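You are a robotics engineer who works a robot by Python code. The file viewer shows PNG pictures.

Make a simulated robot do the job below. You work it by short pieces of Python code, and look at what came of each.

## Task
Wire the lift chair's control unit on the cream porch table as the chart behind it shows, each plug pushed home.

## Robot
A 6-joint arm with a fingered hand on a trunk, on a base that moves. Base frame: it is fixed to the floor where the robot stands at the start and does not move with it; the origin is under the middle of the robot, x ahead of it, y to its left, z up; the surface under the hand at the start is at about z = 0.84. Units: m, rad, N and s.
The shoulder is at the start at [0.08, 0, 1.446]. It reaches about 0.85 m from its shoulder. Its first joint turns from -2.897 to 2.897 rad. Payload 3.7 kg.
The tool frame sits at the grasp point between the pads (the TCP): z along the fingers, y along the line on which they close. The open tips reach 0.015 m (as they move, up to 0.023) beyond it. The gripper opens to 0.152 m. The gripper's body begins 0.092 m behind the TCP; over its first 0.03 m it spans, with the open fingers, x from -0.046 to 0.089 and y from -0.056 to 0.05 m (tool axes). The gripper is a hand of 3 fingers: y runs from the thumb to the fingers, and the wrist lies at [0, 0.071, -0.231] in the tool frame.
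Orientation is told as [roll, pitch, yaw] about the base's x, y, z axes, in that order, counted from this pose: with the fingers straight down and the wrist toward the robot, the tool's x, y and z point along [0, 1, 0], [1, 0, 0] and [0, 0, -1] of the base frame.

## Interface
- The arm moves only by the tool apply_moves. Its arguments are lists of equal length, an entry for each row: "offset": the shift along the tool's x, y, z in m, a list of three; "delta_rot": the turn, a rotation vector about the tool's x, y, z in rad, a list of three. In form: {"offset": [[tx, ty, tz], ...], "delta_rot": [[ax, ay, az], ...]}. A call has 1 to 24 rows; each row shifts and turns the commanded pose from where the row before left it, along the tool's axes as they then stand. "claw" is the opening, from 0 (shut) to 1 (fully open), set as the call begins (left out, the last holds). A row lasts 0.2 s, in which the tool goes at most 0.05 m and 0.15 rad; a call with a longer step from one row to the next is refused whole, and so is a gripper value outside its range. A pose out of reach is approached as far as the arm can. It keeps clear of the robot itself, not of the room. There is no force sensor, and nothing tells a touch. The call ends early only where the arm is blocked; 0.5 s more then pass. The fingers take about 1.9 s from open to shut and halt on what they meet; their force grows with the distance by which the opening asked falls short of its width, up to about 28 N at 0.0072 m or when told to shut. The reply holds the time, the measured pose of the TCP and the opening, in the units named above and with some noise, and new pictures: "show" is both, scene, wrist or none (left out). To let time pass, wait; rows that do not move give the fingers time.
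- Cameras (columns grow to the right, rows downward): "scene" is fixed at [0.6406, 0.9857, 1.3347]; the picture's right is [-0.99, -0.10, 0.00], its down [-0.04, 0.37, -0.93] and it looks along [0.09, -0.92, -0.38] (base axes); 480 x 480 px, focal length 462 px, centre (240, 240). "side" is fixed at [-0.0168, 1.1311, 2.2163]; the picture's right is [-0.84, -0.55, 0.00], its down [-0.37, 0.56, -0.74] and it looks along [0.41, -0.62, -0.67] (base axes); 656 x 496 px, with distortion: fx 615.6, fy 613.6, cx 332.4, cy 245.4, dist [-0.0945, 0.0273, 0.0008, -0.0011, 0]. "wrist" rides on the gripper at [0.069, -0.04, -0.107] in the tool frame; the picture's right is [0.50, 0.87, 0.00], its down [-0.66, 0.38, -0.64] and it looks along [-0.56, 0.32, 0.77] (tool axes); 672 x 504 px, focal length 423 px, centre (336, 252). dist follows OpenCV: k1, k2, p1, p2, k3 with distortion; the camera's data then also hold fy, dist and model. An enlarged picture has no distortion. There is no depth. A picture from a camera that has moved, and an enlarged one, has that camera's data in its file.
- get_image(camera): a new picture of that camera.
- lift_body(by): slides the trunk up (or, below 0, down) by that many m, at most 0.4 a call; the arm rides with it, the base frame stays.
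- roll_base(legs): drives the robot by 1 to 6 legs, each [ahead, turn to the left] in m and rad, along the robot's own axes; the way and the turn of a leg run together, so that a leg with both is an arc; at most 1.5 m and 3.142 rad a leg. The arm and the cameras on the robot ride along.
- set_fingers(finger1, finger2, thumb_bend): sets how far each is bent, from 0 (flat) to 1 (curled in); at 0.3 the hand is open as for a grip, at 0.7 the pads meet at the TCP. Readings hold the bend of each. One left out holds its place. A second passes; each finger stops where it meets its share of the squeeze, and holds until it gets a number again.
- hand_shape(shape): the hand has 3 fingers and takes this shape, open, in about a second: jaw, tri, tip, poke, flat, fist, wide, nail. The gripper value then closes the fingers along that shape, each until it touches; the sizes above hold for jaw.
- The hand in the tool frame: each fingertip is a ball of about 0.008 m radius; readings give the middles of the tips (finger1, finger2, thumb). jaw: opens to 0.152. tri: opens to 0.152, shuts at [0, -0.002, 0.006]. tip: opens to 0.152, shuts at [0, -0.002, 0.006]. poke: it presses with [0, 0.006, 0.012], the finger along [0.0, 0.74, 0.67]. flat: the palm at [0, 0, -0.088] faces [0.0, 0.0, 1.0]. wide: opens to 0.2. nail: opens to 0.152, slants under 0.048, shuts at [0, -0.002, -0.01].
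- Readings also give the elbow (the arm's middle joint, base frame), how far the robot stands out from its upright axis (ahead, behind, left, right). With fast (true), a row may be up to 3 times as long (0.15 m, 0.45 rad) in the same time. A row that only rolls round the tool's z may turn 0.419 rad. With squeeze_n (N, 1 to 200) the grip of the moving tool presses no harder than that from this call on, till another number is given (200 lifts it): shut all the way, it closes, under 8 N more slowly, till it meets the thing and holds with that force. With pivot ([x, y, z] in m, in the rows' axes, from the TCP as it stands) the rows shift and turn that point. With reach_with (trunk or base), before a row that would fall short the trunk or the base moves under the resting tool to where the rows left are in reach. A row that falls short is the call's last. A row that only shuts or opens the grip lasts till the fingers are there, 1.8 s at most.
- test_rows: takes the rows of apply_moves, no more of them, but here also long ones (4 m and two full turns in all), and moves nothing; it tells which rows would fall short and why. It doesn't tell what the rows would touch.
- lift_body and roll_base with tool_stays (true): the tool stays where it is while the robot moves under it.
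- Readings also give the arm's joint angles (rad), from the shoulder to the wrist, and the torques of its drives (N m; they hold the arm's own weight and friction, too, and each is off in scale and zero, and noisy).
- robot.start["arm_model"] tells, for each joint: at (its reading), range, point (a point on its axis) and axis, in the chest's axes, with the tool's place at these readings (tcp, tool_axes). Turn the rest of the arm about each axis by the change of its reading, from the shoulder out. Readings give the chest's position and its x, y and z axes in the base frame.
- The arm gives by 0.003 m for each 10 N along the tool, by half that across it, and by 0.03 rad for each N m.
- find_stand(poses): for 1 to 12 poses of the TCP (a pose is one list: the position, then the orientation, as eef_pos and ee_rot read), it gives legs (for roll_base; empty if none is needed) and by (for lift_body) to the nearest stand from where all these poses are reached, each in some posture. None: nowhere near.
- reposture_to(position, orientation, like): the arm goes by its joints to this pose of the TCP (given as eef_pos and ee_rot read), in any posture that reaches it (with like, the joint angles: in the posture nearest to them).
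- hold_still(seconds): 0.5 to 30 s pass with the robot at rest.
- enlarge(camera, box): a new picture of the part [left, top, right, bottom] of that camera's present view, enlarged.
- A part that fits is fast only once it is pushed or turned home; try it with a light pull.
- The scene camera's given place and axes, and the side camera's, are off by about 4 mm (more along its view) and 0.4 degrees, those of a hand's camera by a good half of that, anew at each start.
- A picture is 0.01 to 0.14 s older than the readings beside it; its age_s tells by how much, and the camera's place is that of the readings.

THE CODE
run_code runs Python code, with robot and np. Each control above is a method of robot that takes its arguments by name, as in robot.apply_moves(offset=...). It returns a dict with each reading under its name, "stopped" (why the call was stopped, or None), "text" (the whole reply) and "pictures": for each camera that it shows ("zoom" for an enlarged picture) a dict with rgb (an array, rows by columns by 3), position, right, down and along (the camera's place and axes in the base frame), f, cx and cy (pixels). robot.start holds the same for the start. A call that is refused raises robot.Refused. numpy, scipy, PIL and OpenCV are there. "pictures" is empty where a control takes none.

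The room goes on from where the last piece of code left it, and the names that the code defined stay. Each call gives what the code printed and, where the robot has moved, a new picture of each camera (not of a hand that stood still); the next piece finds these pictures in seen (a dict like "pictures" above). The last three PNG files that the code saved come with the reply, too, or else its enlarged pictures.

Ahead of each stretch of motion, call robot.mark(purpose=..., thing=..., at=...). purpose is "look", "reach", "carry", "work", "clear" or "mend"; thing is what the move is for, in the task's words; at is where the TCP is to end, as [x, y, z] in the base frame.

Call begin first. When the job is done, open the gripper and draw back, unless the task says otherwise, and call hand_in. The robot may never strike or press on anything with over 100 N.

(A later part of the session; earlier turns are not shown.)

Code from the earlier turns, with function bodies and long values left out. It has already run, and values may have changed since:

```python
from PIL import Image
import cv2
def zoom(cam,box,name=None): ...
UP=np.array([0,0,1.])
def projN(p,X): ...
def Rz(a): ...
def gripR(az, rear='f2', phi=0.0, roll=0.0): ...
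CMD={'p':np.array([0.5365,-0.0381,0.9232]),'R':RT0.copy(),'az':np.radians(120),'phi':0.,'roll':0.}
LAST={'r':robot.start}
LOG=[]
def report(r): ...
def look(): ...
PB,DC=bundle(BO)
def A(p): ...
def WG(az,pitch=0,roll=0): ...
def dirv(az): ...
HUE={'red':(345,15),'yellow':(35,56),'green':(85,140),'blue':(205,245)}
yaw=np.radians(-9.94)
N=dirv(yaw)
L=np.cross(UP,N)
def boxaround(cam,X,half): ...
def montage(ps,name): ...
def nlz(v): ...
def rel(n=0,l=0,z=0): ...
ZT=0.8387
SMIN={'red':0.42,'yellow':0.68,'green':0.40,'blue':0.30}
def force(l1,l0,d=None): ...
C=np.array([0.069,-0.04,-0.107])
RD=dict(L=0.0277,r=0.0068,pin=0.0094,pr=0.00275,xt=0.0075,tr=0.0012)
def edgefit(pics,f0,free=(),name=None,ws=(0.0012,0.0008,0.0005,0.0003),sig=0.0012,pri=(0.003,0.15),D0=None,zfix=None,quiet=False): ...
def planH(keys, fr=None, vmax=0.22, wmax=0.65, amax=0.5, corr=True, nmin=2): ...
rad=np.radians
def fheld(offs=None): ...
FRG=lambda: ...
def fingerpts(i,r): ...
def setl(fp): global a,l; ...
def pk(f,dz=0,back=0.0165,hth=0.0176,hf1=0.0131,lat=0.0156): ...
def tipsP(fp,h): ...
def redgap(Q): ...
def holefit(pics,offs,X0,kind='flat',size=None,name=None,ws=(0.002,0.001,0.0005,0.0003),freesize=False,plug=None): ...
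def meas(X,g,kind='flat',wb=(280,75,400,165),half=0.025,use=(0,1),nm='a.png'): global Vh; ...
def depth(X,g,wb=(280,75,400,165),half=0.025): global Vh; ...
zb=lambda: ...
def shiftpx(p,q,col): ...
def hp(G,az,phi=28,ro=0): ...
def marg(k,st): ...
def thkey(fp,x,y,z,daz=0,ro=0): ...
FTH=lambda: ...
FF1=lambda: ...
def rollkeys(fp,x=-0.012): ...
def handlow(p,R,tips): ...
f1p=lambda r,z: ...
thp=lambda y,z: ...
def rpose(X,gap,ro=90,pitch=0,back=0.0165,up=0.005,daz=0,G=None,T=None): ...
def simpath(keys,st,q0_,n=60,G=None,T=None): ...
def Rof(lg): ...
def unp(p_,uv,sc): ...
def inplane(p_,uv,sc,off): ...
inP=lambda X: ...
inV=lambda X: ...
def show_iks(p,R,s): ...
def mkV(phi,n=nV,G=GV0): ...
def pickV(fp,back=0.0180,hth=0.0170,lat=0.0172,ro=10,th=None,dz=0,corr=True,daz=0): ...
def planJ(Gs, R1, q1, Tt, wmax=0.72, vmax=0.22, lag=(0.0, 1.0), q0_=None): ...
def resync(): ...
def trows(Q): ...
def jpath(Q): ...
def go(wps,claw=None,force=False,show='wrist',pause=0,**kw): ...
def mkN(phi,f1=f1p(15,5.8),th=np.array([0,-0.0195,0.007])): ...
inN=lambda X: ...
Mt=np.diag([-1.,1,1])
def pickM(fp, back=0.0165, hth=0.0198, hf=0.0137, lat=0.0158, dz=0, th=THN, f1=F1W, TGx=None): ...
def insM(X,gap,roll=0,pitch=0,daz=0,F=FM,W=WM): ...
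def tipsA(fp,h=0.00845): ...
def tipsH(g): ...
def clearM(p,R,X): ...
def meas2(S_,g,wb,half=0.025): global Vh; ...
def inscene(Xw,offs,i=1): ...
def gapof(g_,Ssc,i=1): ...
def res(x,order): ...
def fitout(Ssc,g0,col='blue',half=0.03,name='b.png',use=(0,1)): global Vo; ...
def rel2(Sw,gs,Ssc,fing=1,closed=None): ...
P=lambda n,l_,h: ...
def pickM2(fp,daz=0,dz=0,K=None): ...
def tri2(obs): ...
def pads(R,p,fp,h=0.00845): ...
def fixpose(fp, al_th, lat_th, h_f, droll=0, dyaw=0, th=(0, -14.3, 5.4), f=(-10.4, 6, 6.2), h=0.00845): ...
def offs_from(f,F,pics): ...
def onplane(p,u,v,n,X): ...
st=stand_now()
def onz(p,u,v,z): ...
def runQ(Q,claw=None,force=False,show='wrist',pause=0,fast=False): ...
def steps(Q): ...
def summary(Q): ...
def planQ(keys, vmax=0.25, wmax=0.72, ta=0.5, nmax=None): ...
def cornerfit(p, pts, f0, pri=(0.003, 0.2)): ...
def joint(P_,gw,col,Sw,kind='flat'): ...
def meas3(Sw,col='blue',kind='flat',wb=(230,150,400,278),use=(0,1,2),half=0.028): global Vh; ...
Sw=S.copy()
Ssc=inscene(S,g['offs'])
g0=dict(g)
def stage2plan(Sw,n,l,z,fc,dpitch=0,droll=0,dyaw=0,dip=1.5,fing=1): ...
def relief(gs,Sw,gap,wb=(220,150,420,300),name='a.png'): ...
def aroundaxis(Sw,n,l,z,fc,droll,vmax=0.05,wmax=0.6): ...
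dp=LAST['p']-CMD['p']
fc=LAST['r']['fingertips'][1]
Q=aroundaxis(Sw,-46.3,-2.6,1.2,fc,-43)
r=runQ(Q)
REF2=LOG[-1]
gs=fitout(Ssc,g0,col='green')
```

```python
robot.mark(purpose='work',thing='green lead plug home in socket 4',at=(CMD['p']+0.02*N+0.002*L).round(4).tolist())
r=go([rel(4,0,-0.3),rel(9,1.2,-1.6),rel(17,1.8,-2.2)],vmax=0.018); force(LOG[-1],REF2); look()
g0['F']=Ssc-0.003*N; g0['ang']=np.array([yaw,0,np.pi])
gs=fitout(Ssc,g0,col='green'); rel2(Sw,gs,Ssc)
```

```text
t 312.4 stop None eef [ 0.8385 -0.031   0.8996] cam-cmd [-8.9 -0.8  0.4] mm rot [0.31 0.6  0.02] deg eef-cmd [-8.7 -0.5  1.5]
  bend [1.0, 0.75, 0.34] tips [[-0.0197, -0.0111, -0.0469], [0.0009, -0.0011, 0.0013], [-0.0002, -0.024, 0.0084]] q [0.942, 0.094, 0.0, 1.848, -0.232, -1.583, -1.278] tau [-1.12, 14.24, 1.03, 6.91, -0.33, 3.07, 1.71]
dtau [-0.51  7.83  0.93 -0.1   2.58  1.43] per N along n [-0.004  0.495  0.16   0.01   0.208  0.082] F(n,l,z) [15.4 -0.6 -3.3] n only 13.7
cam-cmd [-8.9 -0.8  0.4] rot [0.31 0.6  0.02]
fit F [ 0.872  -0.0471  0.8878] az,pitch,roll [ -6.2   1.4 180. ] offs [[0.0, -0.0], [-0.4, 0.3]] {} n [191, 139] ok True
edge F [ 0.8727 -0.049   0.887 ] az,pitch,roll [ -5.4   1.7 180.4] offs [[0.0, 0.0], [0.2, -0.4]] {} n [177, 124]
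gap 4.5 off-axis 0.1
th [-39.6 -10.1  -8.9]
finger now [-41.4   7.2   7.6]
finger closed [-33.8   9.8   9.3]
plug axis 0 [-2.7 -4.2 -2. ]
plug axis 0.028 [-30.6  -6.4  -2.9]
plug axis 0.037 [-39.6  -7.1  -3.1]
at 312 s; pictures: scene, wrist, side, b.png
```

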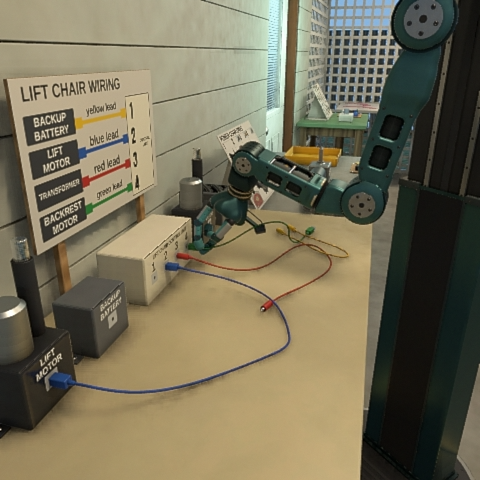

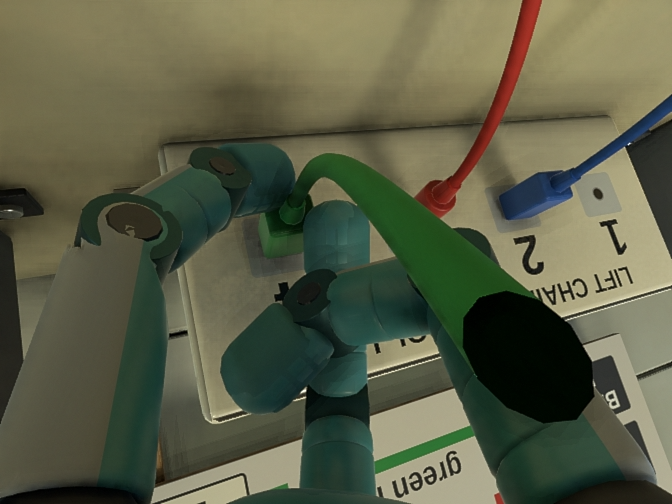

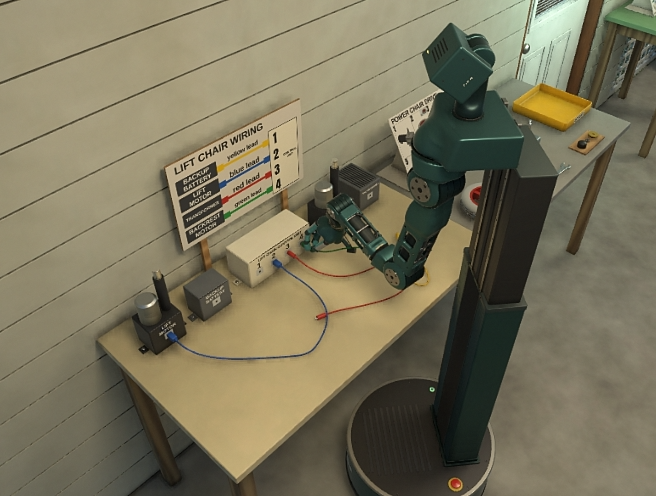

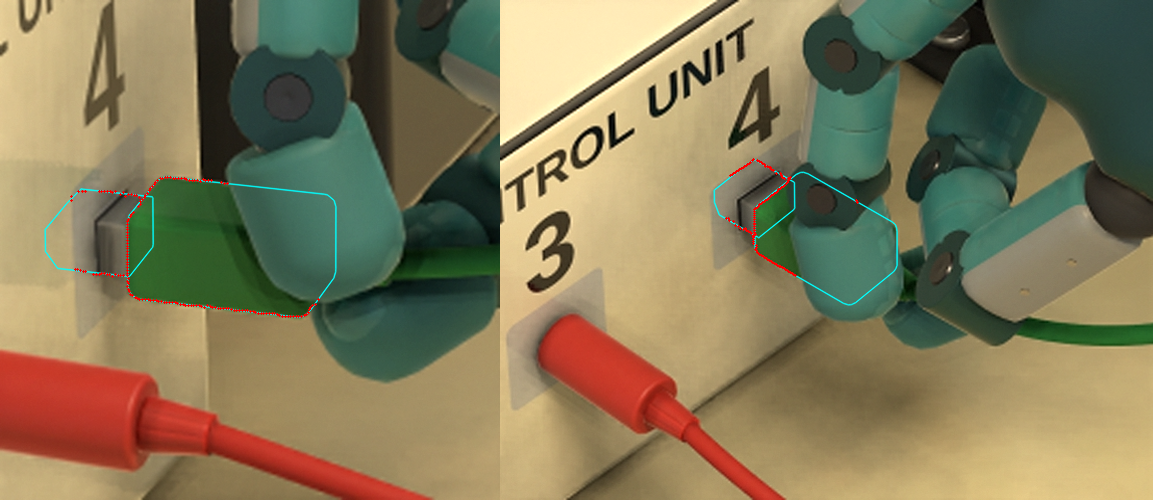

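```python
r=go([rel(3,2.0,0.6),rel(8.5,2.8,0.9)],vmax=0.018); force(LOG[-1],REF2); look()
g0['F']=Ssc-0.0005*N
gs=fitout(Ssc,g0,col='green'); rel2(Sw,gs,Ssc)
```

```text
t 313.4 stop None eef [ 0.8452 -0.0286  0.8978] cam-cmd [-11.5  -0.1  -0.9] mm rot [ 0.36  1.17 -0.05] deg eef-cmd [-10.9   0.6  -1.2]
  bend [1.0, 0.75, 0.34] tips [[-0.0197, -0.0111, -0.0469], [0.0006, -0.0006, -0.0018], [0.0004, -0.0254, 0.0089]] q [0.93, 0.119, 0.0, 1.819, -0.237, -1.588, -1.267] tau [0.36, 18.17, 1.24, 9.35, -0.55, 4.18, 2.21]
dtau [ 0.97 11.76  3.37 -0.32  3.69  1.93] per N along n [-0.001  0.495  0.162  0.008  0.209  0.082] F(n,l,z) [17.9 -2.4  2.5] n only 19.5
cam-cmd [-11.5  -0.1  -0.9] rot [ 0.36  1.17 -0.05]
fit F [ 0.8764 -0.047   0.8881] az,pitch,roll [ -9.9   1.1 179.1] offs [[0.0, -0.0], [-0.5, 0.4]] {} n [179, 122] ok True
edge F [ 0.8771 -0.0503  0.8867] az,pitch,roll [-11.3   0.3 179.8] offs [[-0.0, 0.0], [0.7, -0.7]] {} n [148, 96]
gap 0.2 off-axis 0.2
th [-34.2  -7.6 -11.4]
finger now [-36.7   9.6   9.3]
finger closed [-27.8  13.1   8.1]
plug axis 0 [ 1.8 -4.7 -2.3]
plug axis 0.028 [-26.2  -4.1  -2.4]
plug axis 0.037 [-35.2  -3.9  -2.5]
at 313 s; pictures: scene, wrist, side, b.png
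```

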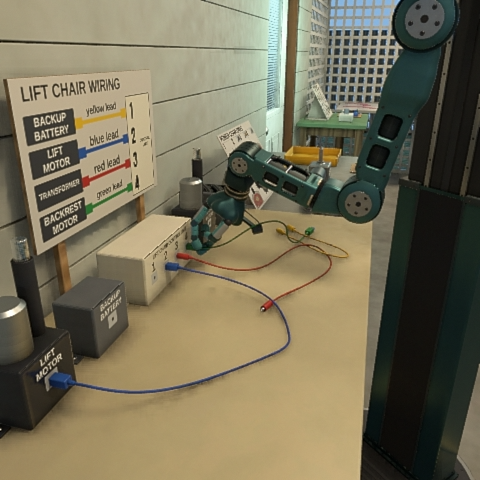

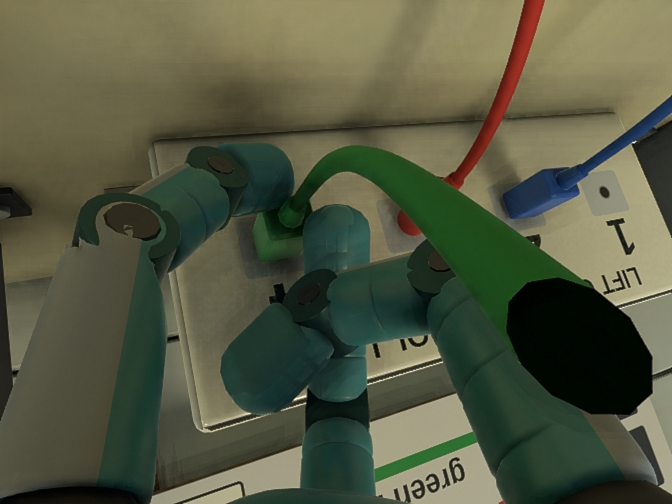

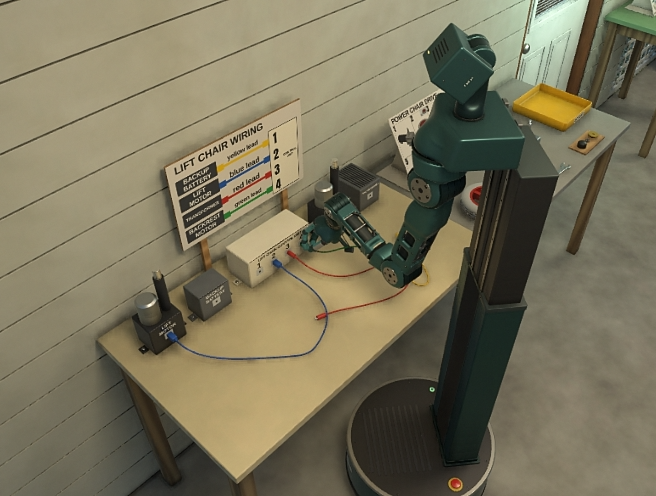

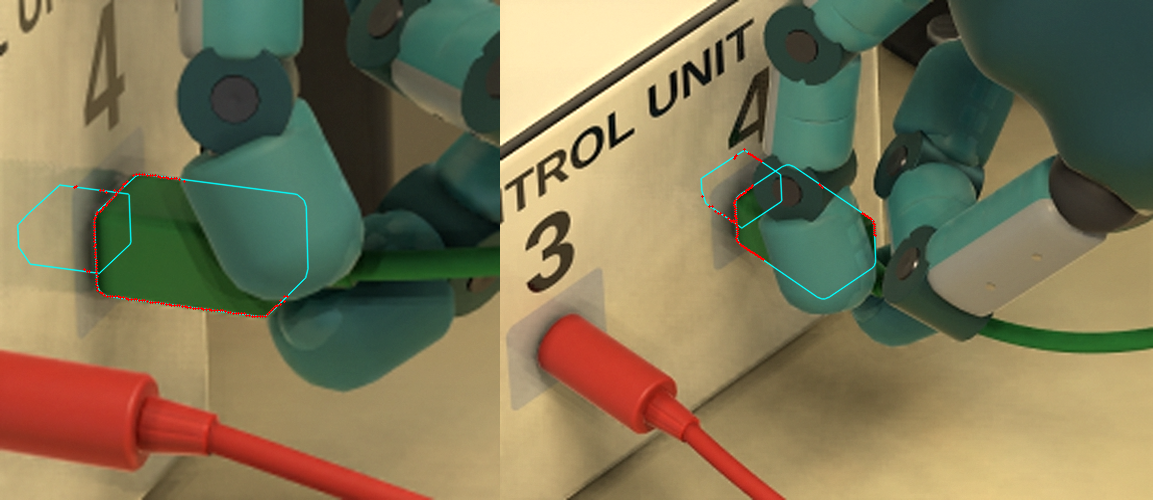

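```python
r=go([rel(3,-0.4,0.4)],vmax=0.018); force(LOG[-1],REF2); look()
gs=fitout(Ssc,g0,col='green'); rel2(Sw,gs,Ssc)
```

```text
t 314.2 stop None eef [ 0.8465 -0.0292  0.9   ] cam-cmd [-12.6   1.5  -2.1] mm rot [0.46 1.15 0.12] deg eef-cmd [-12.5   0.9   0.6]
  bend [1.0, 0.76, 0.33] tips [[-0.0197, -0.0111, -0.0469], [0.0028, -0.0009, -0.0031], [-0.0009, -0.0254, 0.0101]] q [0.93, 0.126, 0.0, 1.81, -0.236, -1.587, -1.267] tau [1.48, 18.42, 1.47, 9.11, -0.76, 4.69, 2.47]
dtau [ 2.09 12.01  3.13 -0.53  4.2   2.19] per N along n [-0.001  0.495  0.162  0.008  0.209  0.082] F(n,l,z) [21.5 -3.3  0.1] n only 21.8
cam-cmd [-12.6   1.5  -2.1] rot [0.46 1.15 0.12]
fit F [ 0.8765 -0.0471  0.8883] az,pitch,roll [-10.3  -0.4 178.2] offs [[0.0, -0.0], [-0.5, 0.4]] {} n [173, 118] ok True
edge F [ 0.8772 -0.0503  0.8869] az,pitch,roll [-11.3  -1.2 179.1] offs [[-0.0, 0.0], [0.7, -0.7]] {} n [134, 103]
gap 0.1 off-axis 0.0
th [-31.   -7.3 -11.1]
finger now [-37.8   9.9   9.9]
finger closed [-26.3  13.4   8.9]
plug axis 0 [ 1.9 -4.7 -2.1]
plug axis 0.028 [-26.1  -4.   -1.5]
plug axis 0.037 [-35.1  -3.8  -1.4]
at 314 s; pictures: scene, wrist, side, b.png
```

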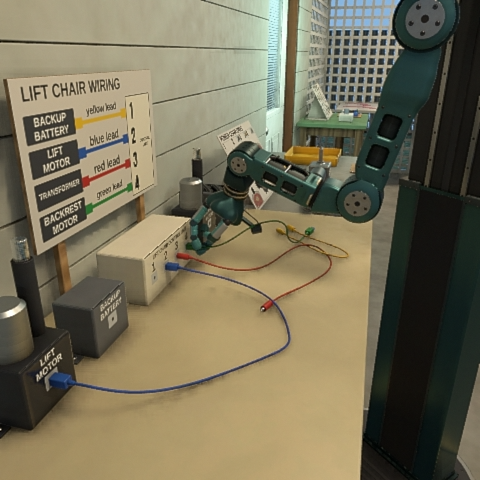

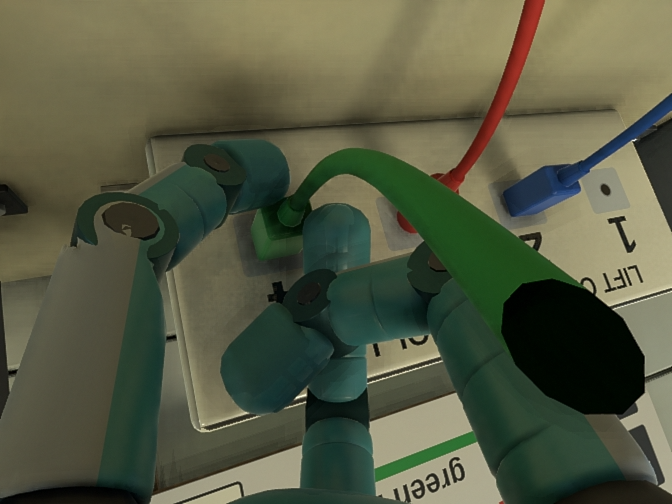

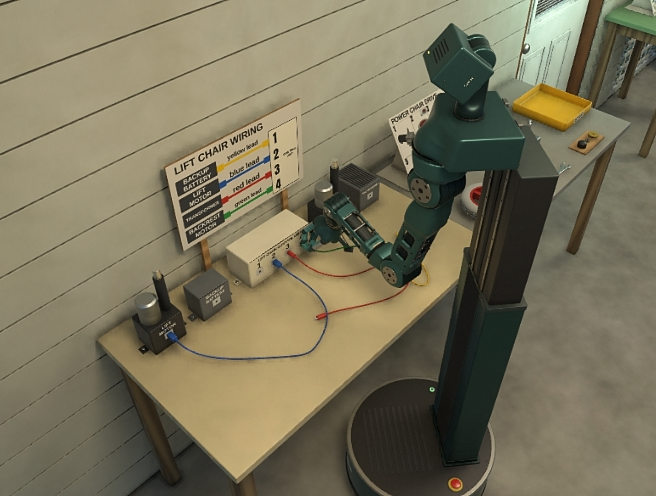

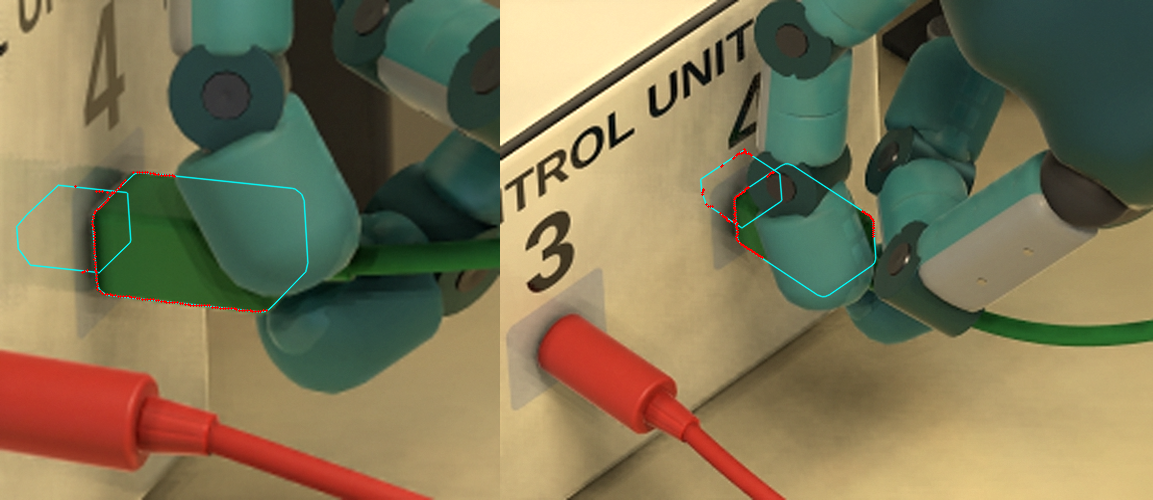

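```python
r=go([rel(-21,1.2,-1.2)],vmax=0.035); force(LOG[-1],REF2); look()
gs=fitout(Ssc,g0,col='green'); rel2(Sw,gs,Ssc)
Cw=LAST['p']+LAST['R']@C
montage([zoom('scene',boxaround('scene',Cw,0.05)),zoom('side',boxaround('side',Cw,0.06)),zoom('scene',boxaround('scene',np.array([0.58,-0.24,0.86]),0.14))],'a.png')
```

```text
t 315.4 stop None eef [ 0.8384 -0.0257  0.8975] cam-cmd [-0.8 -1.8 -0.5] mm rot [0.11 0.21 0.  ] deg eef-cmd [-0.1 -0.4 -0.7]
  bend [1.0, 0.71, 0.34] tips [[-0.0197, -0.0111, -0.0469], [-0.0062, 0.0031, 0.0051], [0.0001, -0.0225, 0.0088]] q [0.929, 0.075, 0.0, 1.868, -0.237, -1.573, -1.264] tau [-0.43, 7.01, 0.96, 5.82, -0.22, 0.49, 0.21]
dtau [ 0.18  0.6  -0.16  0.01  0.   -0.07] per N along n [-0.     0.495  0.158  0.007  0.207  0.081] F(n,l,z) [-0.2  0.   0.1] n only -0.1
cam-cmd [-0.8 -1.8 -0.5] rot [0.11 0.21 0.  ]
fit F [ 0.8767 -0.0471  0.8884] az,pitch,roll [ -9.3   0.6 178.2] offs [[0.0, -0.0], [-0.5, 0.5]] {} n [163, 171] ok True
edge F [ 0.8772 -0.05    0.8872] az,pitch,roll [-10.5  -0.6 178.4] offs [[-0.0, 0.0], [0.7, -0.7]] {} n [133, 105]
gap -0.0 off-axis 0.1
th [-40.5  -4.  -10. ]
finger now [-34.1  14.2   8.3]
finger closed [-35.   14.4   7.9]
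plug axis 0 [ 1.8 -4.4 -1.9]
plug axis 0.028 [-26.2  -4.1  -1.6]
plug axis 0.037 [-35.2  -4.   -1.5]
at 315 s; pictures: scene, wrist, side, b.png, a.png
```

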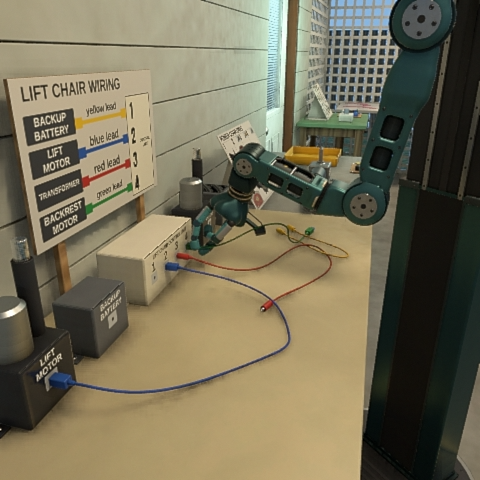

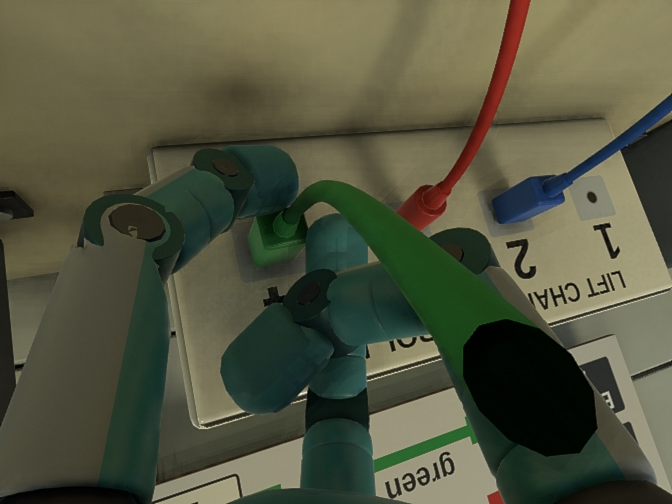

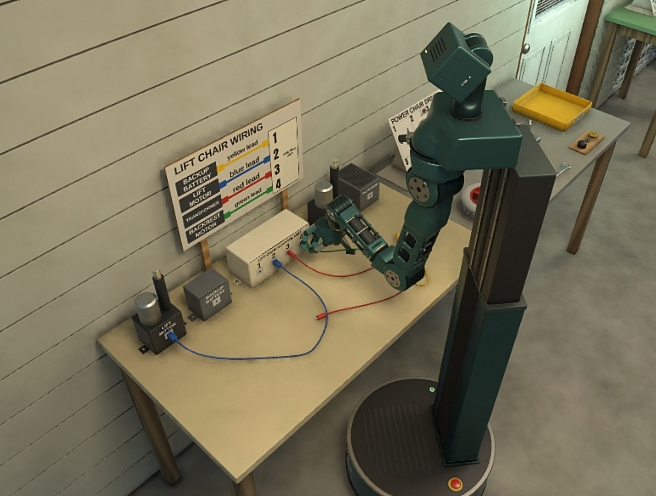

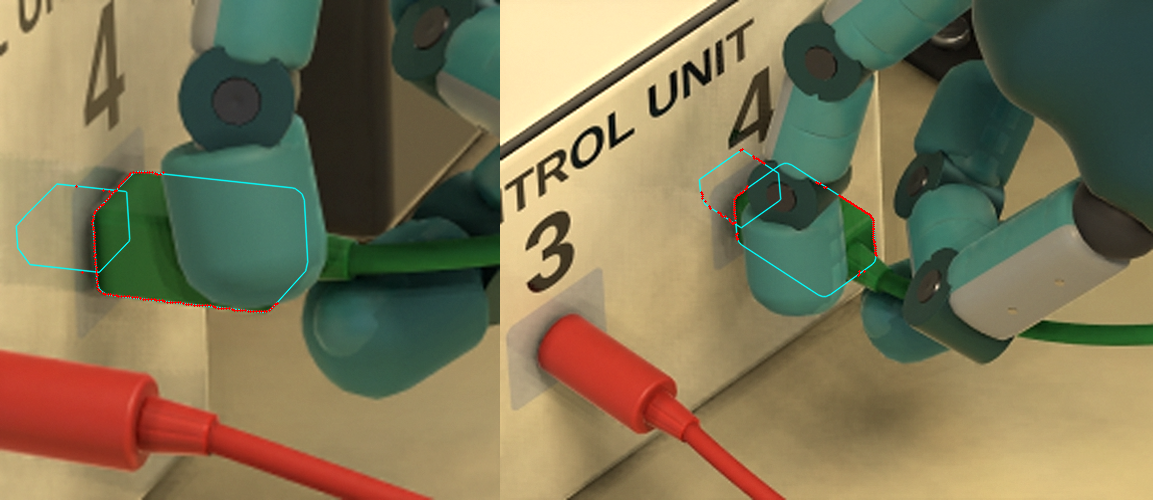

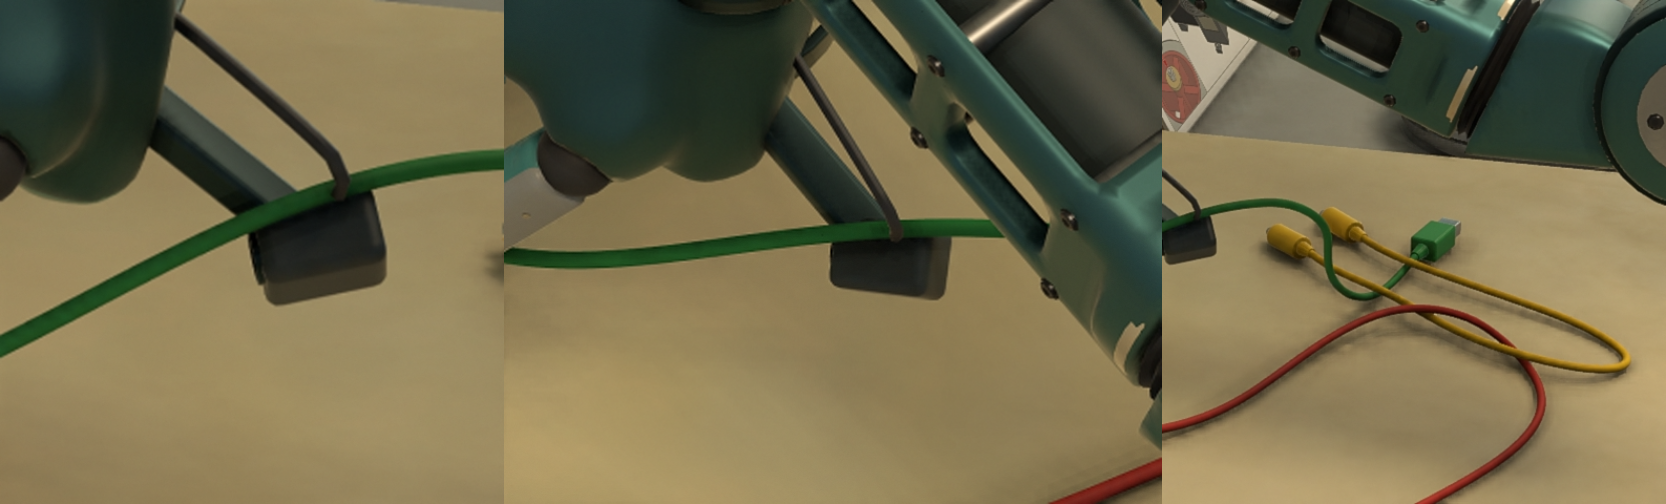

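```python
def padmodel(t,i,rad_=0.0097,edge=0.0065,ahead=0.007,slant=45):
    e=np.array([np.cos(rad([30,150,-90][i])),np.sin(rad([30,150,-90][i])),0]); ax=-e*np.sin(rad(slant))+np.array([0,0,1])*np.cos(rad(slant)); u=np.cross(e,[0,0,1]); v=np.cross(ax,u); P_=[]
    for th in np.linspace(0,2*np.pi,24,endpoint=False):
        d=u*np.cos(th)+v*np.sin(th); P_.append(t-0.012*ax+rad_*d)
        for ph in np.linspace(0,np.pi/2,6): P_.append(t+(ahead-edge+edge*np.sin(ph))*ax+(rad_-edge+edge*np.cos(ph))*d)
    return np.array(P_)
def padoverlay(pics,shift,name,**kw):
    ims=[]
    for j,p in enumerate(pics):
        pA=A(p); im=p['rgb'].copy()
        for i,t in enumerate(LAST['r']['fingertips']):
            if t[2]<-0.02: continue
            X=LAST['p']+padmodel(np.array(t),i,**kw)@LAST['R'].T+shift[j]; uv=np.stack(projN(pA,X),-1).astype('f4'); cv2.polylines(im,[cv2.convexHull(uv).round().astype('i4')],True,(255,255,0),1)
        ims.append(dict(rgb=im))
    montage(ims,name)
look(); Xc=LAST['p']; Pp=[zoom('wrist',(200,120,420,285)),zoom('scene',boxaround('scene',Xc,0.03)),zoom('side',boxaround('side',Xc,0.03))]
padoverlay(Pp,[0,Ssc-Sw,Ssc-Sw],'a.png')
print('camera top normal',(LAST['R']@np.array([-0.66,0.38,-0.64]))@np.c_[N,L,UP])
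```

```text
cam-cmd [-0.8 -1.8 -0.5] rot [0.11 0.21 0.  ]
camera top normal [ 0.2561 -0.1534  0.9489]
at 315 s; pictures: a.png
```

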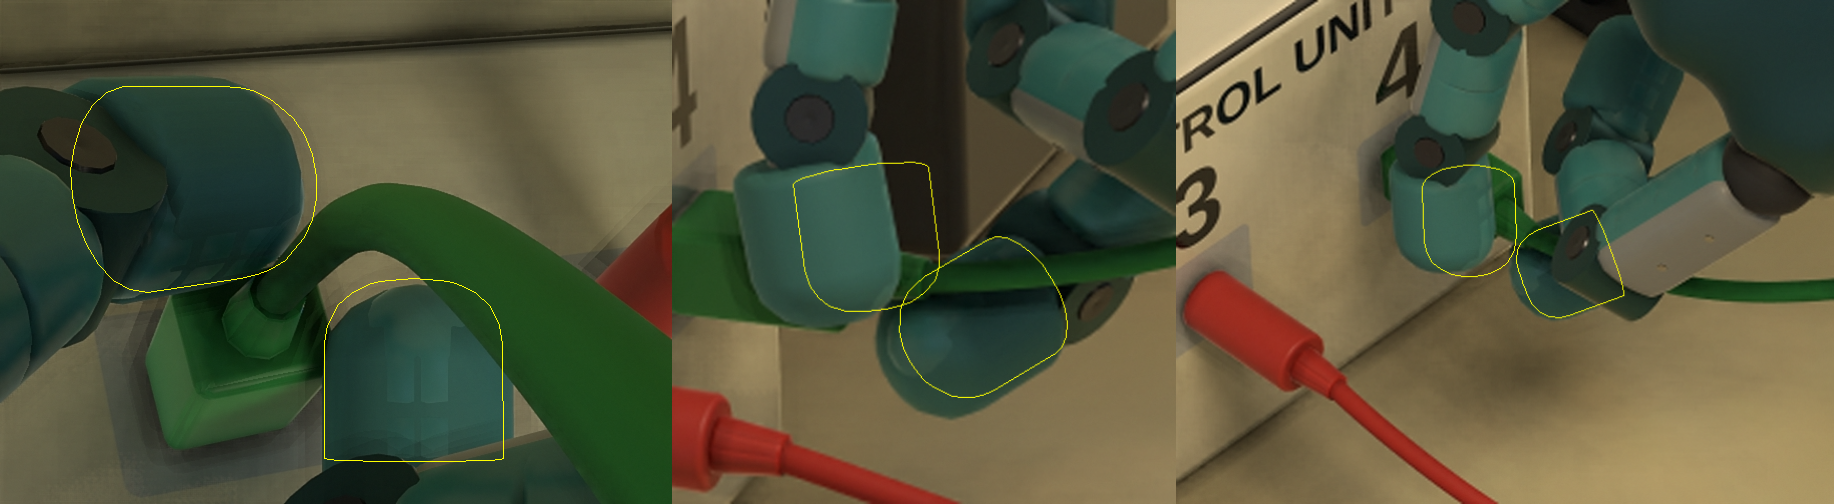

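```python
THB=np.array([0,-0.0158,0.0058])
def roundR(az,lean,droll=0):
    # hand rotation for a plug pointing along az: thumb right, finger 2 left, level when shut
    f=Mt@f1p(20,6.2); l_=f-THB; l_/=np.linalg.norm(l_); up=np.array([0,0,-1.]); up-=l_*(up@l_); up/=np.linalg.norm(up); a_=np.cross(l_,up); ph=rad(lean)
    a2=a_*np.cos(ph)-up*np.sin(ph); T=np.c_[a2,l_,np.cross(a2,l_)]
    d=Mt@f1p(10,6.2)-np.array([0,-0.0195,0.0076]); ro=0
    for i in range(6): ro-=(WG(0,0,ro)@T.T@d)[2]/0.026
    return WG(az,0,ro+rad(droll))@T.T
def roundpick(fp,lean,al=-19,lat=-16.5,h=11.2,dz=0,daz=0):
    R=roundR(fp['ang'][0]+rad(daz),lean); a_=dirv(fp['ang'][0]); P_=fp['F']+(al*a_+lat*np.cross(UP,a_))/1000; P_[2]=fp['F'][2]-0.0068+h/1000+dz
    return P_-R@THB,R
def roundins(X,lean,gap=0.006,yawin=17):
    R=roundR(yaw-rad(yawin),lean); return X-(gap+0.019)*N-0.013*L+0.004*UP-R@np.array([0,-0.0195,0.0076]),R
fyB=dict(F=np.array([0.612,-0.325,ZT+0.0068]),ang=np.array([rad(-48),0,0])); fyA=dict(F=np.array([0.645,-0.295,ZT+0.0068]),ang=np.array([rad(-48),0,0])); frd=dict(F=np.array([0.673,0.16,ZT+0.0068]),ang=np.array([rad(63),0,0]))
p,R=roundpick(fyB,15); pads(R,p,fyB,h=0.0068)
for lean in (15,24,32):
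  for cz in (1.385,1.45):
    s_=st[:3]+(cz,); print('--',lean,cz)
    for nm,(p,R) in (('yB',roundpick(fyB,lean)),('yBup',roundpick(fyB,lean,dz=0.1)),('bb',roundins(PB['bb'],lean)),('s1',roundins(PB['s1'],lean)),('red',roundpick(frd,lean)),('tr',roundins(PB['tr'],lean))):
        print(nm,show_iks(p,R,s_)[:2],clearM(p,R,PB['s2']).split('hand-')[1] if nm in('bb',) else '')
```

```text
th now -19.9 -15.3 11.4
th shut -17.3 -18.6 10.2
f2 r30 -14.8 23.6 12.5
f2 r22 -18.2 16.3 11.4
f2 r12 -22.4 7.4 10.2
-- 15 1.385
yB [([1.68, -0.02, 1.82, -0.5, -1.09, -2.18], 0.75)] 
yBup [([1.68, 0.06, 2.12, -0.44, -1.43, -2.36], 0.45)] 
bb [] face 9.8
s1 [([0.25, 0.45, 1.31, -0.88, -1.77, -1.36], 0.24)] 
red [] 
tr [([1.48, 0.49, 1.26, -0.39, -0.97, -2.32], 0.68)] 
-- 15 1.45
yB [([1.68, -0.02, 1.56, -0.59, -0.87, -2.02], 0.98), ([1.68, -0.02, 1.56, 2.56, 0.87, 1.12], 0.09)] 
yBup [([1.68, -0.01, 1.93, -0.47, -1.2, -2.25], 0.63)] 
bb [] face 9.8
s1 [([0.25, 0.47, 1.04, -0.85, -1.6, -1.16], 0.41)] 
red [] 
tr [([1.48, 0.51, 0.97, -0.49, -0.73, -2.17], 0.83), ([1.48, 0.51, 0.97, 2.65, 0.73, 0.97], 0.21)] 
-- 24 1.385
yB [([1.73, -0.11, 1.85, -0.46, -0.89, -2.1], 0.72), ([1.73, -0.11, 1.85, 2.68, 0.89, 1.04], 0.07)] 
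yBup [([1.73, -0.05, 2.17, -0.37, -1.24, -2.28], 0.4)] 
bb [] face 23.7
s1 [([0.2, 0.37, 1.39, -0.96, -1.71, -1.23], 0.3)] 
red [([0.76, -0.44, 2.1, 0.56, -0.86, 2.9], 0.1), ([0.76, -0.44, 2.1, -2.58, 0.86, -0.24], 0.1)] 
tr [([1.53, 0.39, 1.35, -0.31, -0.83, -2.29], 0.71), ([1.53, 0.39, 1.35, 2.83, 0.83, 0.85], 0.03)] 
-- 24 1.45
yB [([1.73, -0.1, 1.58, -0.59, -0.67, -1.92], 0.98), ([1.73, -0.1, 1.58, 2.55, 0.67, 1.22], 0.29)] 
yBup [([1.73, -0.1, 1.97, -0.42, -1.01, -2.17], 0.6)] 
bb [] face 23.7
s1 [([0.2, 0.38, 1.12, -0.95, -1.56, -1.02], 0.45)] 
red [([0.76, -0.41, 1.83, 0.71, -0.67, 2.7], 0.3), ([0.76, -0.41, 1.83, -2.44, 0.67, -0.44], 0.29)] 
tr [([1.53, 0.41, 1.07, -0.42, -0.59, -2.15], 0.85), ([1.53, 0.41, 1.07, 2.72, 0.59, 0.99], 0.14)] 
-- 32 1.385
yB [([1.78, -0.18, 1.84, -0.45, -0.69, -2.01], 0.73), ([1.78, -0.18, 1.84, 2.69, 0.69, 1.13], 0.17)] 
yBup [([1.78, -0.14, 2.18, -0.33, -1.05, -2.2], 0.38)] 
bb [] face 30.8
s1 [([0.15, 0.3, 1.42, -1.05, -1.66, -1.09], 0.35)] 
red [([0.93, -0.44, 2.03, 0.86, -0.9, 2.68], 0.32), ([0.93, -0.44, 2.03, -2.29, 0.91, -0.46], 0.05)] 
tr [([1.56, 0.32, 1.39, -0.25, -0.69, -2.26], 0.75)] 
-- 32 1.45
yB [([1.78, -0.15, 1.56, -0.65, -0.48, -1.78], 1.0), ([1.78, -0.15, 1.56, 2.49, 0.48, 1.37], 0.37)] 
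yBup [([1.78, -0.18, 1.97, -0.39, -0.81, -2.09], 0.6), ([1.78, -0.18, 1.97, 2.75, 0.81, 1.05], 0.11)] 
bb [] face 30.8
s1 [([0.15, 0.33, 1.13, -1.04, -1.53, -0.86], 0.48)] 
red [([0.93, -0.39, 1.75, -2.11, 0.77, -0.72], 0.19), ([0.93, -0.39, 1.75, 1.03, -0.77, 2.42], 0.58)] 
tr [([1.56, 0.35, 1.09, -0.38, -0.44, -2.1], 0.9), ([1.56, 0.35, 1.09, 2.76, 0.44, 1.04], 0.1)]
at 315 s; pictures: none, as the robot has not moved
```

```python
def roundRN(az,lean,droll=0):
    Mw=np.diag([1.,-1,1]); return Rz(az)@Mw@roundR(0,lean,-droll)@Mt
def roundpickN(fp,lean,al=-19,lat=16.5,h=11.2,dz=0,daz=0):
    R=roundRN(fp['ang'][0]+rad(daz),lean); a_=dirv(fp['ang'][0]); P_=fp['F']+(al*a_+lat*np.cross(UP,a_))/1000; P_[2]=fp['F'][2]-0.0068+h/1000+dz
    return P_-R@THB,R
def roundinsN(X,lean,gap=0.006,yawin=17):
    R=roundRN(yaw+rad(yawin),lean); return X-(gap+0.019)*N+0.013*L+0.004*UP-R@np.array([0,-0.0195,0.0076]),R
def facemin(p,R,f=0):
    P1=np.vstack([fingerpts(f,0.012),fingerpts(2,0.019)]); return round((((PB['s2']-(p+P1@R.T))@N).min()-0.0105)*1000,1)
for lean in (15,22,28):
  for cz in (1.385,1.45):
    s_=st[:3]+(cz,); print('--',lean,cz)
    for nm,(p,R) in (('yB',roundpickN(fyB,lean)),('yBup',roundpickN(fyB,lean,dz=0.1)),('bb',roundinsN(PB['bb'],lean)),('s1',roundinsN(PB['s1'],lean)),('red',roundpickN(frd,lean)),('tr',roundinsN(PB['tr'],lean))):
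        print(nm,show_iks(p,R,s_)[:2],(facemin(p,R),nlz(p+R@C-PB['bb']).round(0)) if nm in('bb',) else '')
```

```text
-- 15 1.385
yB [([2.0, 0.08, 1.7, 0.81, -1.48, 1.64], 0.53)] 
yBup [([2.0, 0.15, 2.0, 0.82, -1.73, 1.91], 0.27)] 
bb [([0.26, 0.44, 1.33, 0.41, -1.01, 2.29], 0.71)] (np.float64(1.9), array([ 16.,   5., 133.]))
s1 [([0.64, 0.24, 1.65, 0.63, -1.3, 2.0], 0.71)] 
red [] 
tr [] 
-- 15 1.45
yB [([2.0, 0.09, 1.44, 0.84, -1.31, 1.45], 0.7)] 
yBup [([2.0, 0.09, 1.81, 0.8, -1.57, 1.73], 0.44)] 
bb [([0.26, 0.46, 1.06, -2.63, 0.78, -0.99], 0.18), ([0.26, 0.46, 1.06, 0.51, -0.78, 2.15], 0.85)] (np.float64(1.9), array([ 16.,   5., 133.]))
s1 [([0.64, 0.23, 1.42, 0.69, -1.11, 1.84], 0.9)] 
red [([0.78, -0.13, 1.68, 0.81, -1.86, 0.99], 0.15)] 
tr [] 
-- 22 1.385
yB [([2.03, 0.0, 1.74, 0.86, -1.38, 1.51], 0.62)] 
yBup [([2.03, 0.07, 2.05, 0.84, -1.63, 1.79], 0.37)] 
bb [([0.22, 0.37, 1.4, -2.78, 0.91, -0.88], 0.05), ([0.22, 0.37, 1.4, 0.36, -0.91, 2.26], 0.74)] (np.float64(7.5), array([ -1.,   4., 137.]))
s1 [([0.63, 0.16, 1.71, 0.64, -1.18, 1.92], 0.82)] 
red [([0.87, -0.18, 1.92, 0.94, -2.0, 1.03], 0.01)] 
tr [] 
-- 22 1.45
yB [([2.03, 0.02, 1.47, 0.91, -1.22, 1.31], 0.78)] 
yBup [([2.03, 0.01, 1.86, 0.85, -1.47, 1.61], 0.54)] 
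bb [([0.22, 0.38, 1.13, -2.68, 0.67, -1.02], 0.18), ([0.22, 0.38, 1.13, 0.46, -0.67, 2.12], 0.88)] (np.float64(7.5), array([ -1.,   4., 137.]))
s1 [([0.63, 0.15, 1.48, 0.72, -0.99, 1.74], 1.01)] 
red [([0.87, -0.16, 1.66, 0.87, -1.85, 0.83], 0.16)] 
tr [] 
-- 28 1.385
yB [([2.05, -0.06, 1.76, 0.92, -1.3, 1.37], 0.7)] 
yBup [([2.05, -0.0, 2.08, 0.88, -1.54, 1.68], 0.46)] 
bb [([0.2, 0.31, 1.44, -2.82, 0.8, -0.91], 0.04), ([0.2, 0.31, 1.44, 0.32, -0.8, 2.23], 0.77)] (np.float64(9.5), array([-15.,   4., 139.]))
s1 [([0.62, 0.09, 1.75, 0.66, -1.07, 1.82], 0.82)] 
red [([0.95, -0.2, 1.9, 0.99, -2.0, 0.9], 0.01)] 
tr [] 
-- 28 1.45
yB [([2.05, -0.03, 1.48, 1.0, -1.16, 1.16], 0.82)] 
yBup [([2.05, -0.05, 1.88, 0.9, -1.39, 1.48], 0.62)] 
bb [([0.2, 0.33, 1.17, -2.71, 0.56, -1.06], 0.16), ([0.2, 0.33, 1.17, 0.44, -0.56, 2.08], 0.92)] (np.float64(9.5), array([-15.,   4., 139.]))
s1 [([0.62, 0.09, 1.5, -2.37, 0.89, -1.51], 0.07), ([0.62, 0.09, 1.5, 0.77, -0.89, 1.63], 1.06)] 
red [([0.95, -0.18, 1.62, 0.92, -1.86, 0.68], 0.15)] 
tr []
at 315 s; pictures: none, as the robot has not moved
```

```python
look(); mid=np.array([-0.003,-0.01,0.006]); Wh=LAST['R'].T@WG(yaw,0,0); G=LAST['p']+LAST['R']@mid
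def kk(n,l,z,dy,dp,dr): return (G+(n*N+l*L+z*UP)/1000,yaw+rad(dy),rad(dp),rad(dr))
keys=[kk(-6,-14,16,0,0,-10),kk(-30,-60,30,0,-3,-40),kk(-50,-115,30,-5,-5,-68)]
Q=planH(keys,fr=(mid,Wh),corr=True,wmax=0.65); summary(Q); dp=LAST['p']-CMD['p']
for k in Q:
    R=gripR(k[3],'f2',k[4],k[5]); print([nlz(k[:3]+dp+R@np.array(t)-Sw).round(0).tolist() for t in (LAST['r']['fingertips'][2],Mt@f1p(22,6),C)],((R@np.array([-0.66,0.38,-0.64]))@np.c_[N,L,UP]).round(2))
print(jpath(Q).round(2))
```

```text
cam-cmd [-0.8 -1.8 -0.5] rot [0.11 0.21 0.  ]
12 {'n': 12, 'margin': 0.358, 'err': 0.0, 'jump': 0.13, 'q': array([ 0.58,  0.03,  1.62, -1.45, -1.61, -1.21])} max step (np.float64(0.0148), np.float64(0.123))
low [ 58.  70.  82.  93. 102. 109. 114. 117. 120. 112. 106. 103.]
face [53. 55. 60. 64. 68. 73. 77. 81. 85. 87. 88. 88.]
j2 min 0.02 j6 min -1.65
every row is in reach
fingertips at the 
[[-41.0, -7.0, -6.0], [-23.0, 14.0, 20.0], [-163.0, -39.0, 45.0]] [ 0.25 -0.13  0.95]
[[-44.0, -14.0, 3.0], [-26.0, 9.0, 27.0], [-166.0, -42.0, 56.0]] [ 0.25 -0.05  0.96]
[[-49.0, -25.0, 11.0], [-30.0, 1.0, 32.0], [-171.0, -46.0, 67.0]] [0.25 0.07 0.96]
[[-54.0, -36.0, 17.0], [-36.0, -8.0, 35.0], [-176.0, -50.0, 77.0]] [0.26 0.18 0.94]
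[[-60.0, -47.0, 22.0], [-41.0, -17.0, 36.0], [-181.0, -54.0, 85.0]] [0.28 0.3  0.91]
[[-66.0, -59.0, 26.0], [-47.0, -27.0, 36.0], [-185.0, -58.0, 91.0]] [0.29 0.41 0.86]
[[-72.0, -71.0, 28.0], [-53.0, -38.0, 34.0], [-190.0, -62.0, 94.0]] [0.3  0.51 0.8 ]
[[-77.0, -84.0, 30.0], [-58.0, -50.0, 31.0], [-195.0, -67.0, 95.0]] [0.31 0.6  0.73]
[[-82.0, -97.0, 31.0], [-63.0, -64.0, 29.0], [-199.0, -71.0, 96.0]] [0.32 0.68 0.65]
[[-87.0, -111.0, 33.0], [-67.0, -78.0, 26.0], [-202.0, -75.0, 95.0]] [0.34 0.75 0.56]
[[-90.0, -120.0, 34.0], [-70.0, -89.0, 24.0], [-204.0, -77.0, 94.0]] [0.36 0.78 0.5 ]
[[-91.0, -123.0, 34.0], [-71.0, -92.0, 24.0], [-205.0, -78.0, 94.0]] [0.37 0.79 0.47]
[[ 0.92  0.08  1.87 -0.27 -1.58 -1.26]
 [ 0.88  0.08  1.91 -0.36 -1.61 -1.27]
 [ 0.83  0.07  1.94 -0.49 -1.63 -1.28]
 [ 0.78  0.07  1.95 -0.62 -1.64 -1.3 ]
 [ 0.73  0.06  1.94 -0.75 -1.65 -1.31]
 [ 0.68  0.05  1.93 -0.88 -1.64 -1.32]
 [ 0.65  0.03  1.89 -1.   -1.62 -1.32]
 [ 0.62  0.02  1.85 -1.12 -1.61 -1.31]
 [ 0.59  0.02  1.78 -1.24 -1.6  -1.28]
 [ 0.58  0.02  1.7  -1.36 -1.6  -1.24]
 [ 0.58  0.02  1.64 -1.43 -1.61 -1.22]
 [ 0.58  0.03  1.62 -1.45 -1.61 -1.21]]
at 315 s; pictures: scene, wrist, side
```

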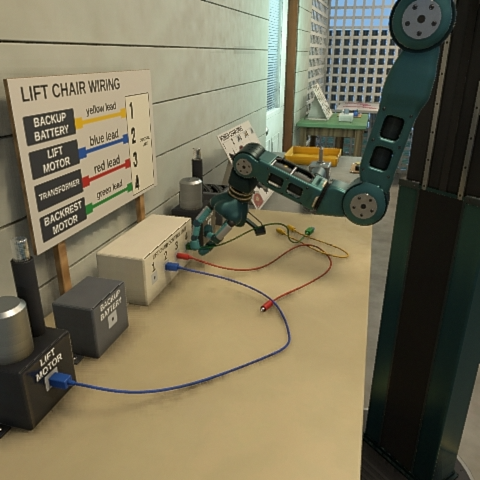

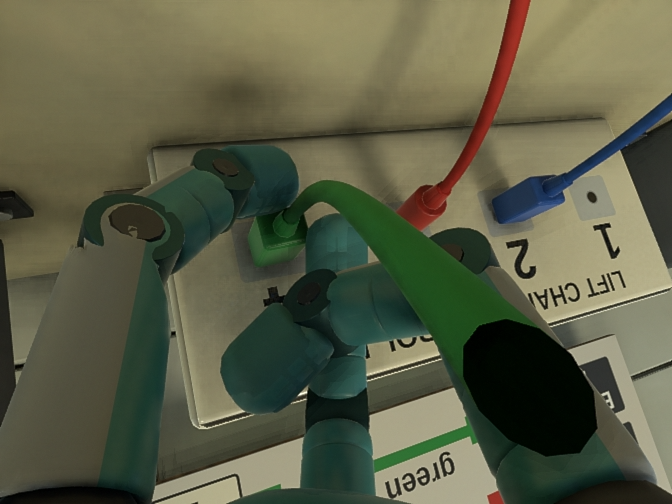

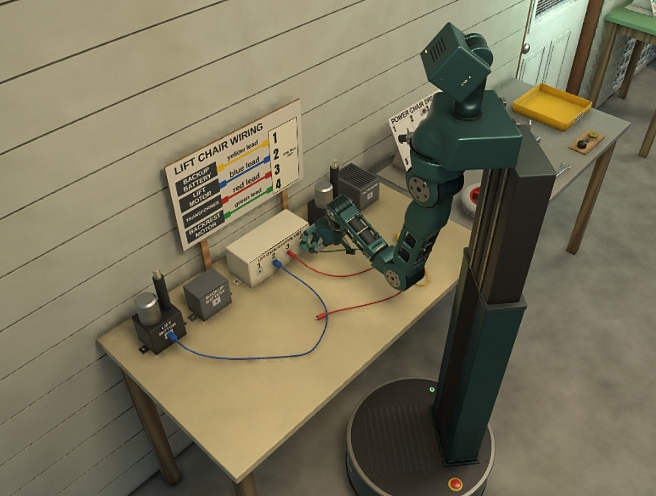

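```python
robot.mark(purpose='clear',thing='green lead plug in socket 4',at=Q[-1,:3].round(4).tolist())
r=robot.set_fingers(finger2=0.62); report(r)
r=runQ(Q); look()
X=np.array([0.66,-0.2,0.88]); montage([zoom('scene',boxaround('scene',X,0.22)),zoom('side',boxaround('side',X,0.2))],'a.png')
```

```text
t 316.3 stop None eef [ 0.8383 -0.0257  0.8973] eef-cmd [-0.2 -0.4 -0.9]
  bend [1.0, 0.62, 0.34] tips [[-0.0197, -0.0111, -0.0469], [-0.0198, 0.0119, 0.0066], [0.0001, -0.0225, 0.0088]] q [0.93, 0.075, 0.0, 1.868, -0.237, -1.573, -1.264] tau [-0.38, 7.08, 0.81, 5.69, -0.21, 0.38, 0.23]
t 319.1 stop None eef [ 0.7684 -0.1284  0.9171] cam-cmd [-1.4 -2.7  0. ] mm rot [0.31 0.22 0.09] deg eef-cmd [-2.3 -1.8  0.6]
  bend [1.0, 0.62, 0.34] tips [[-0.0197, -0.0111, -0.0469], [-0.0198, 0.0119, 0.0066], [0.0001, -0.0225, 0.0088]] q [0.579, 0.014, 0.0, 1.641, -1.445, -1.606, -1.215] tau [0.37, 6.16, 0.96, 5.74, -1.0, 0.16, 0.19]
cam-cmd [-1.4 -2.7  0. ] rot [0.31 0.22 0.09]
at 319 s; pictures: scene, wrist, side, a.png
```

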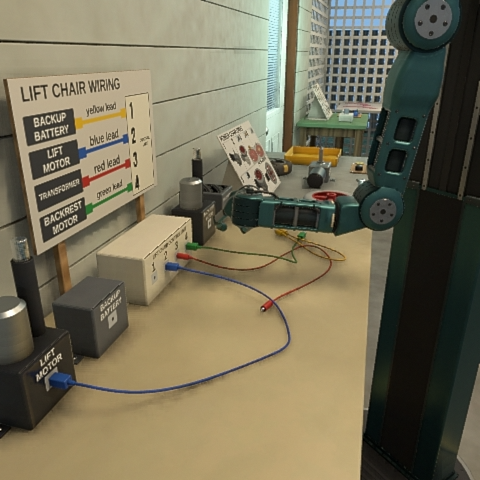

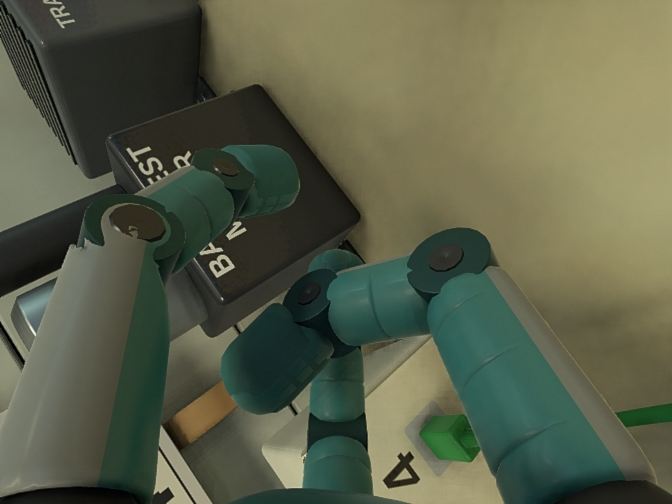

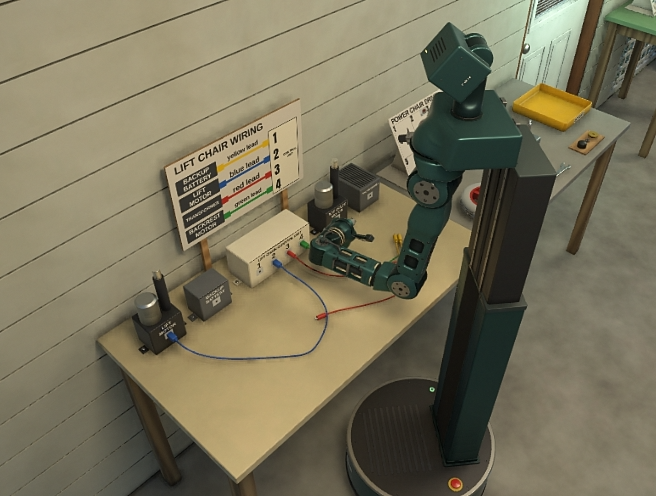

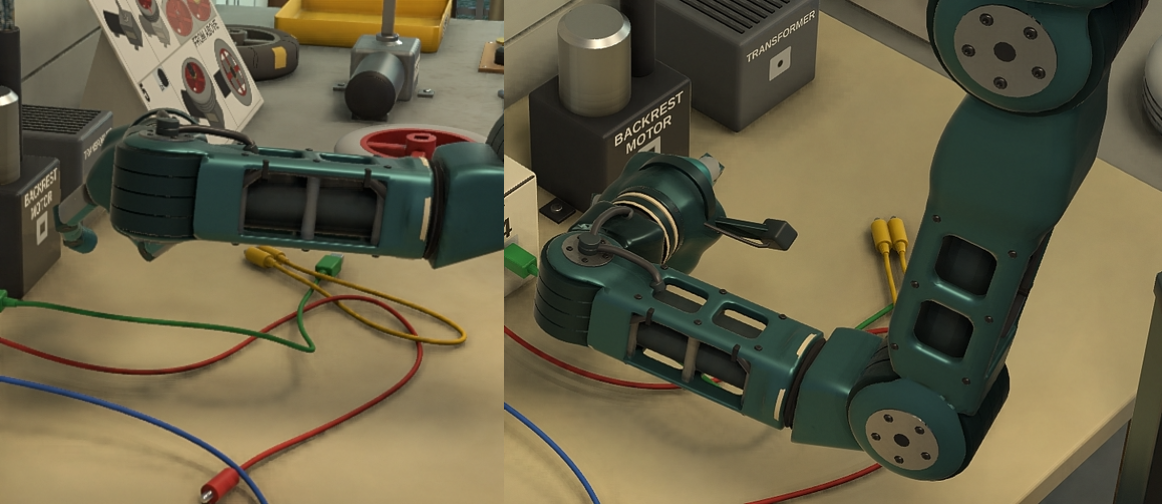

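```python
X=np.array([0.60,-0.27,0.845]); Vy=[zoom('scene',boxaround('scene',X,0.075)),zoom('side',boxaround('side',X+[0.02,0,0],0.065))]
Image.fromarray(np.hstack([cv2.resize(p['rgb'],(int(p['rgb'].shape[1]*750/p['rgb'].shape[0]),750),interpolation=cv2.INTER_CUBIC) for p in Vy])).save('a.png')
print(HUE,SMIN,RD)
```

```text
{'red': (335, 22), 'yellow': (35, 56), 'green': (85, 140), 'blue': (205, 245)} {'red': 0.42, 'yellow': 0.68, 'green': 0.4, 'blue': 0.18} {'L': 0.0277, 'r': 0.0068, 'pin': 0.0094, 'pr': 0.00275, 'xt': 0.0075, 'tr': 0.0012}
at 319 s; pictures: a.png
```

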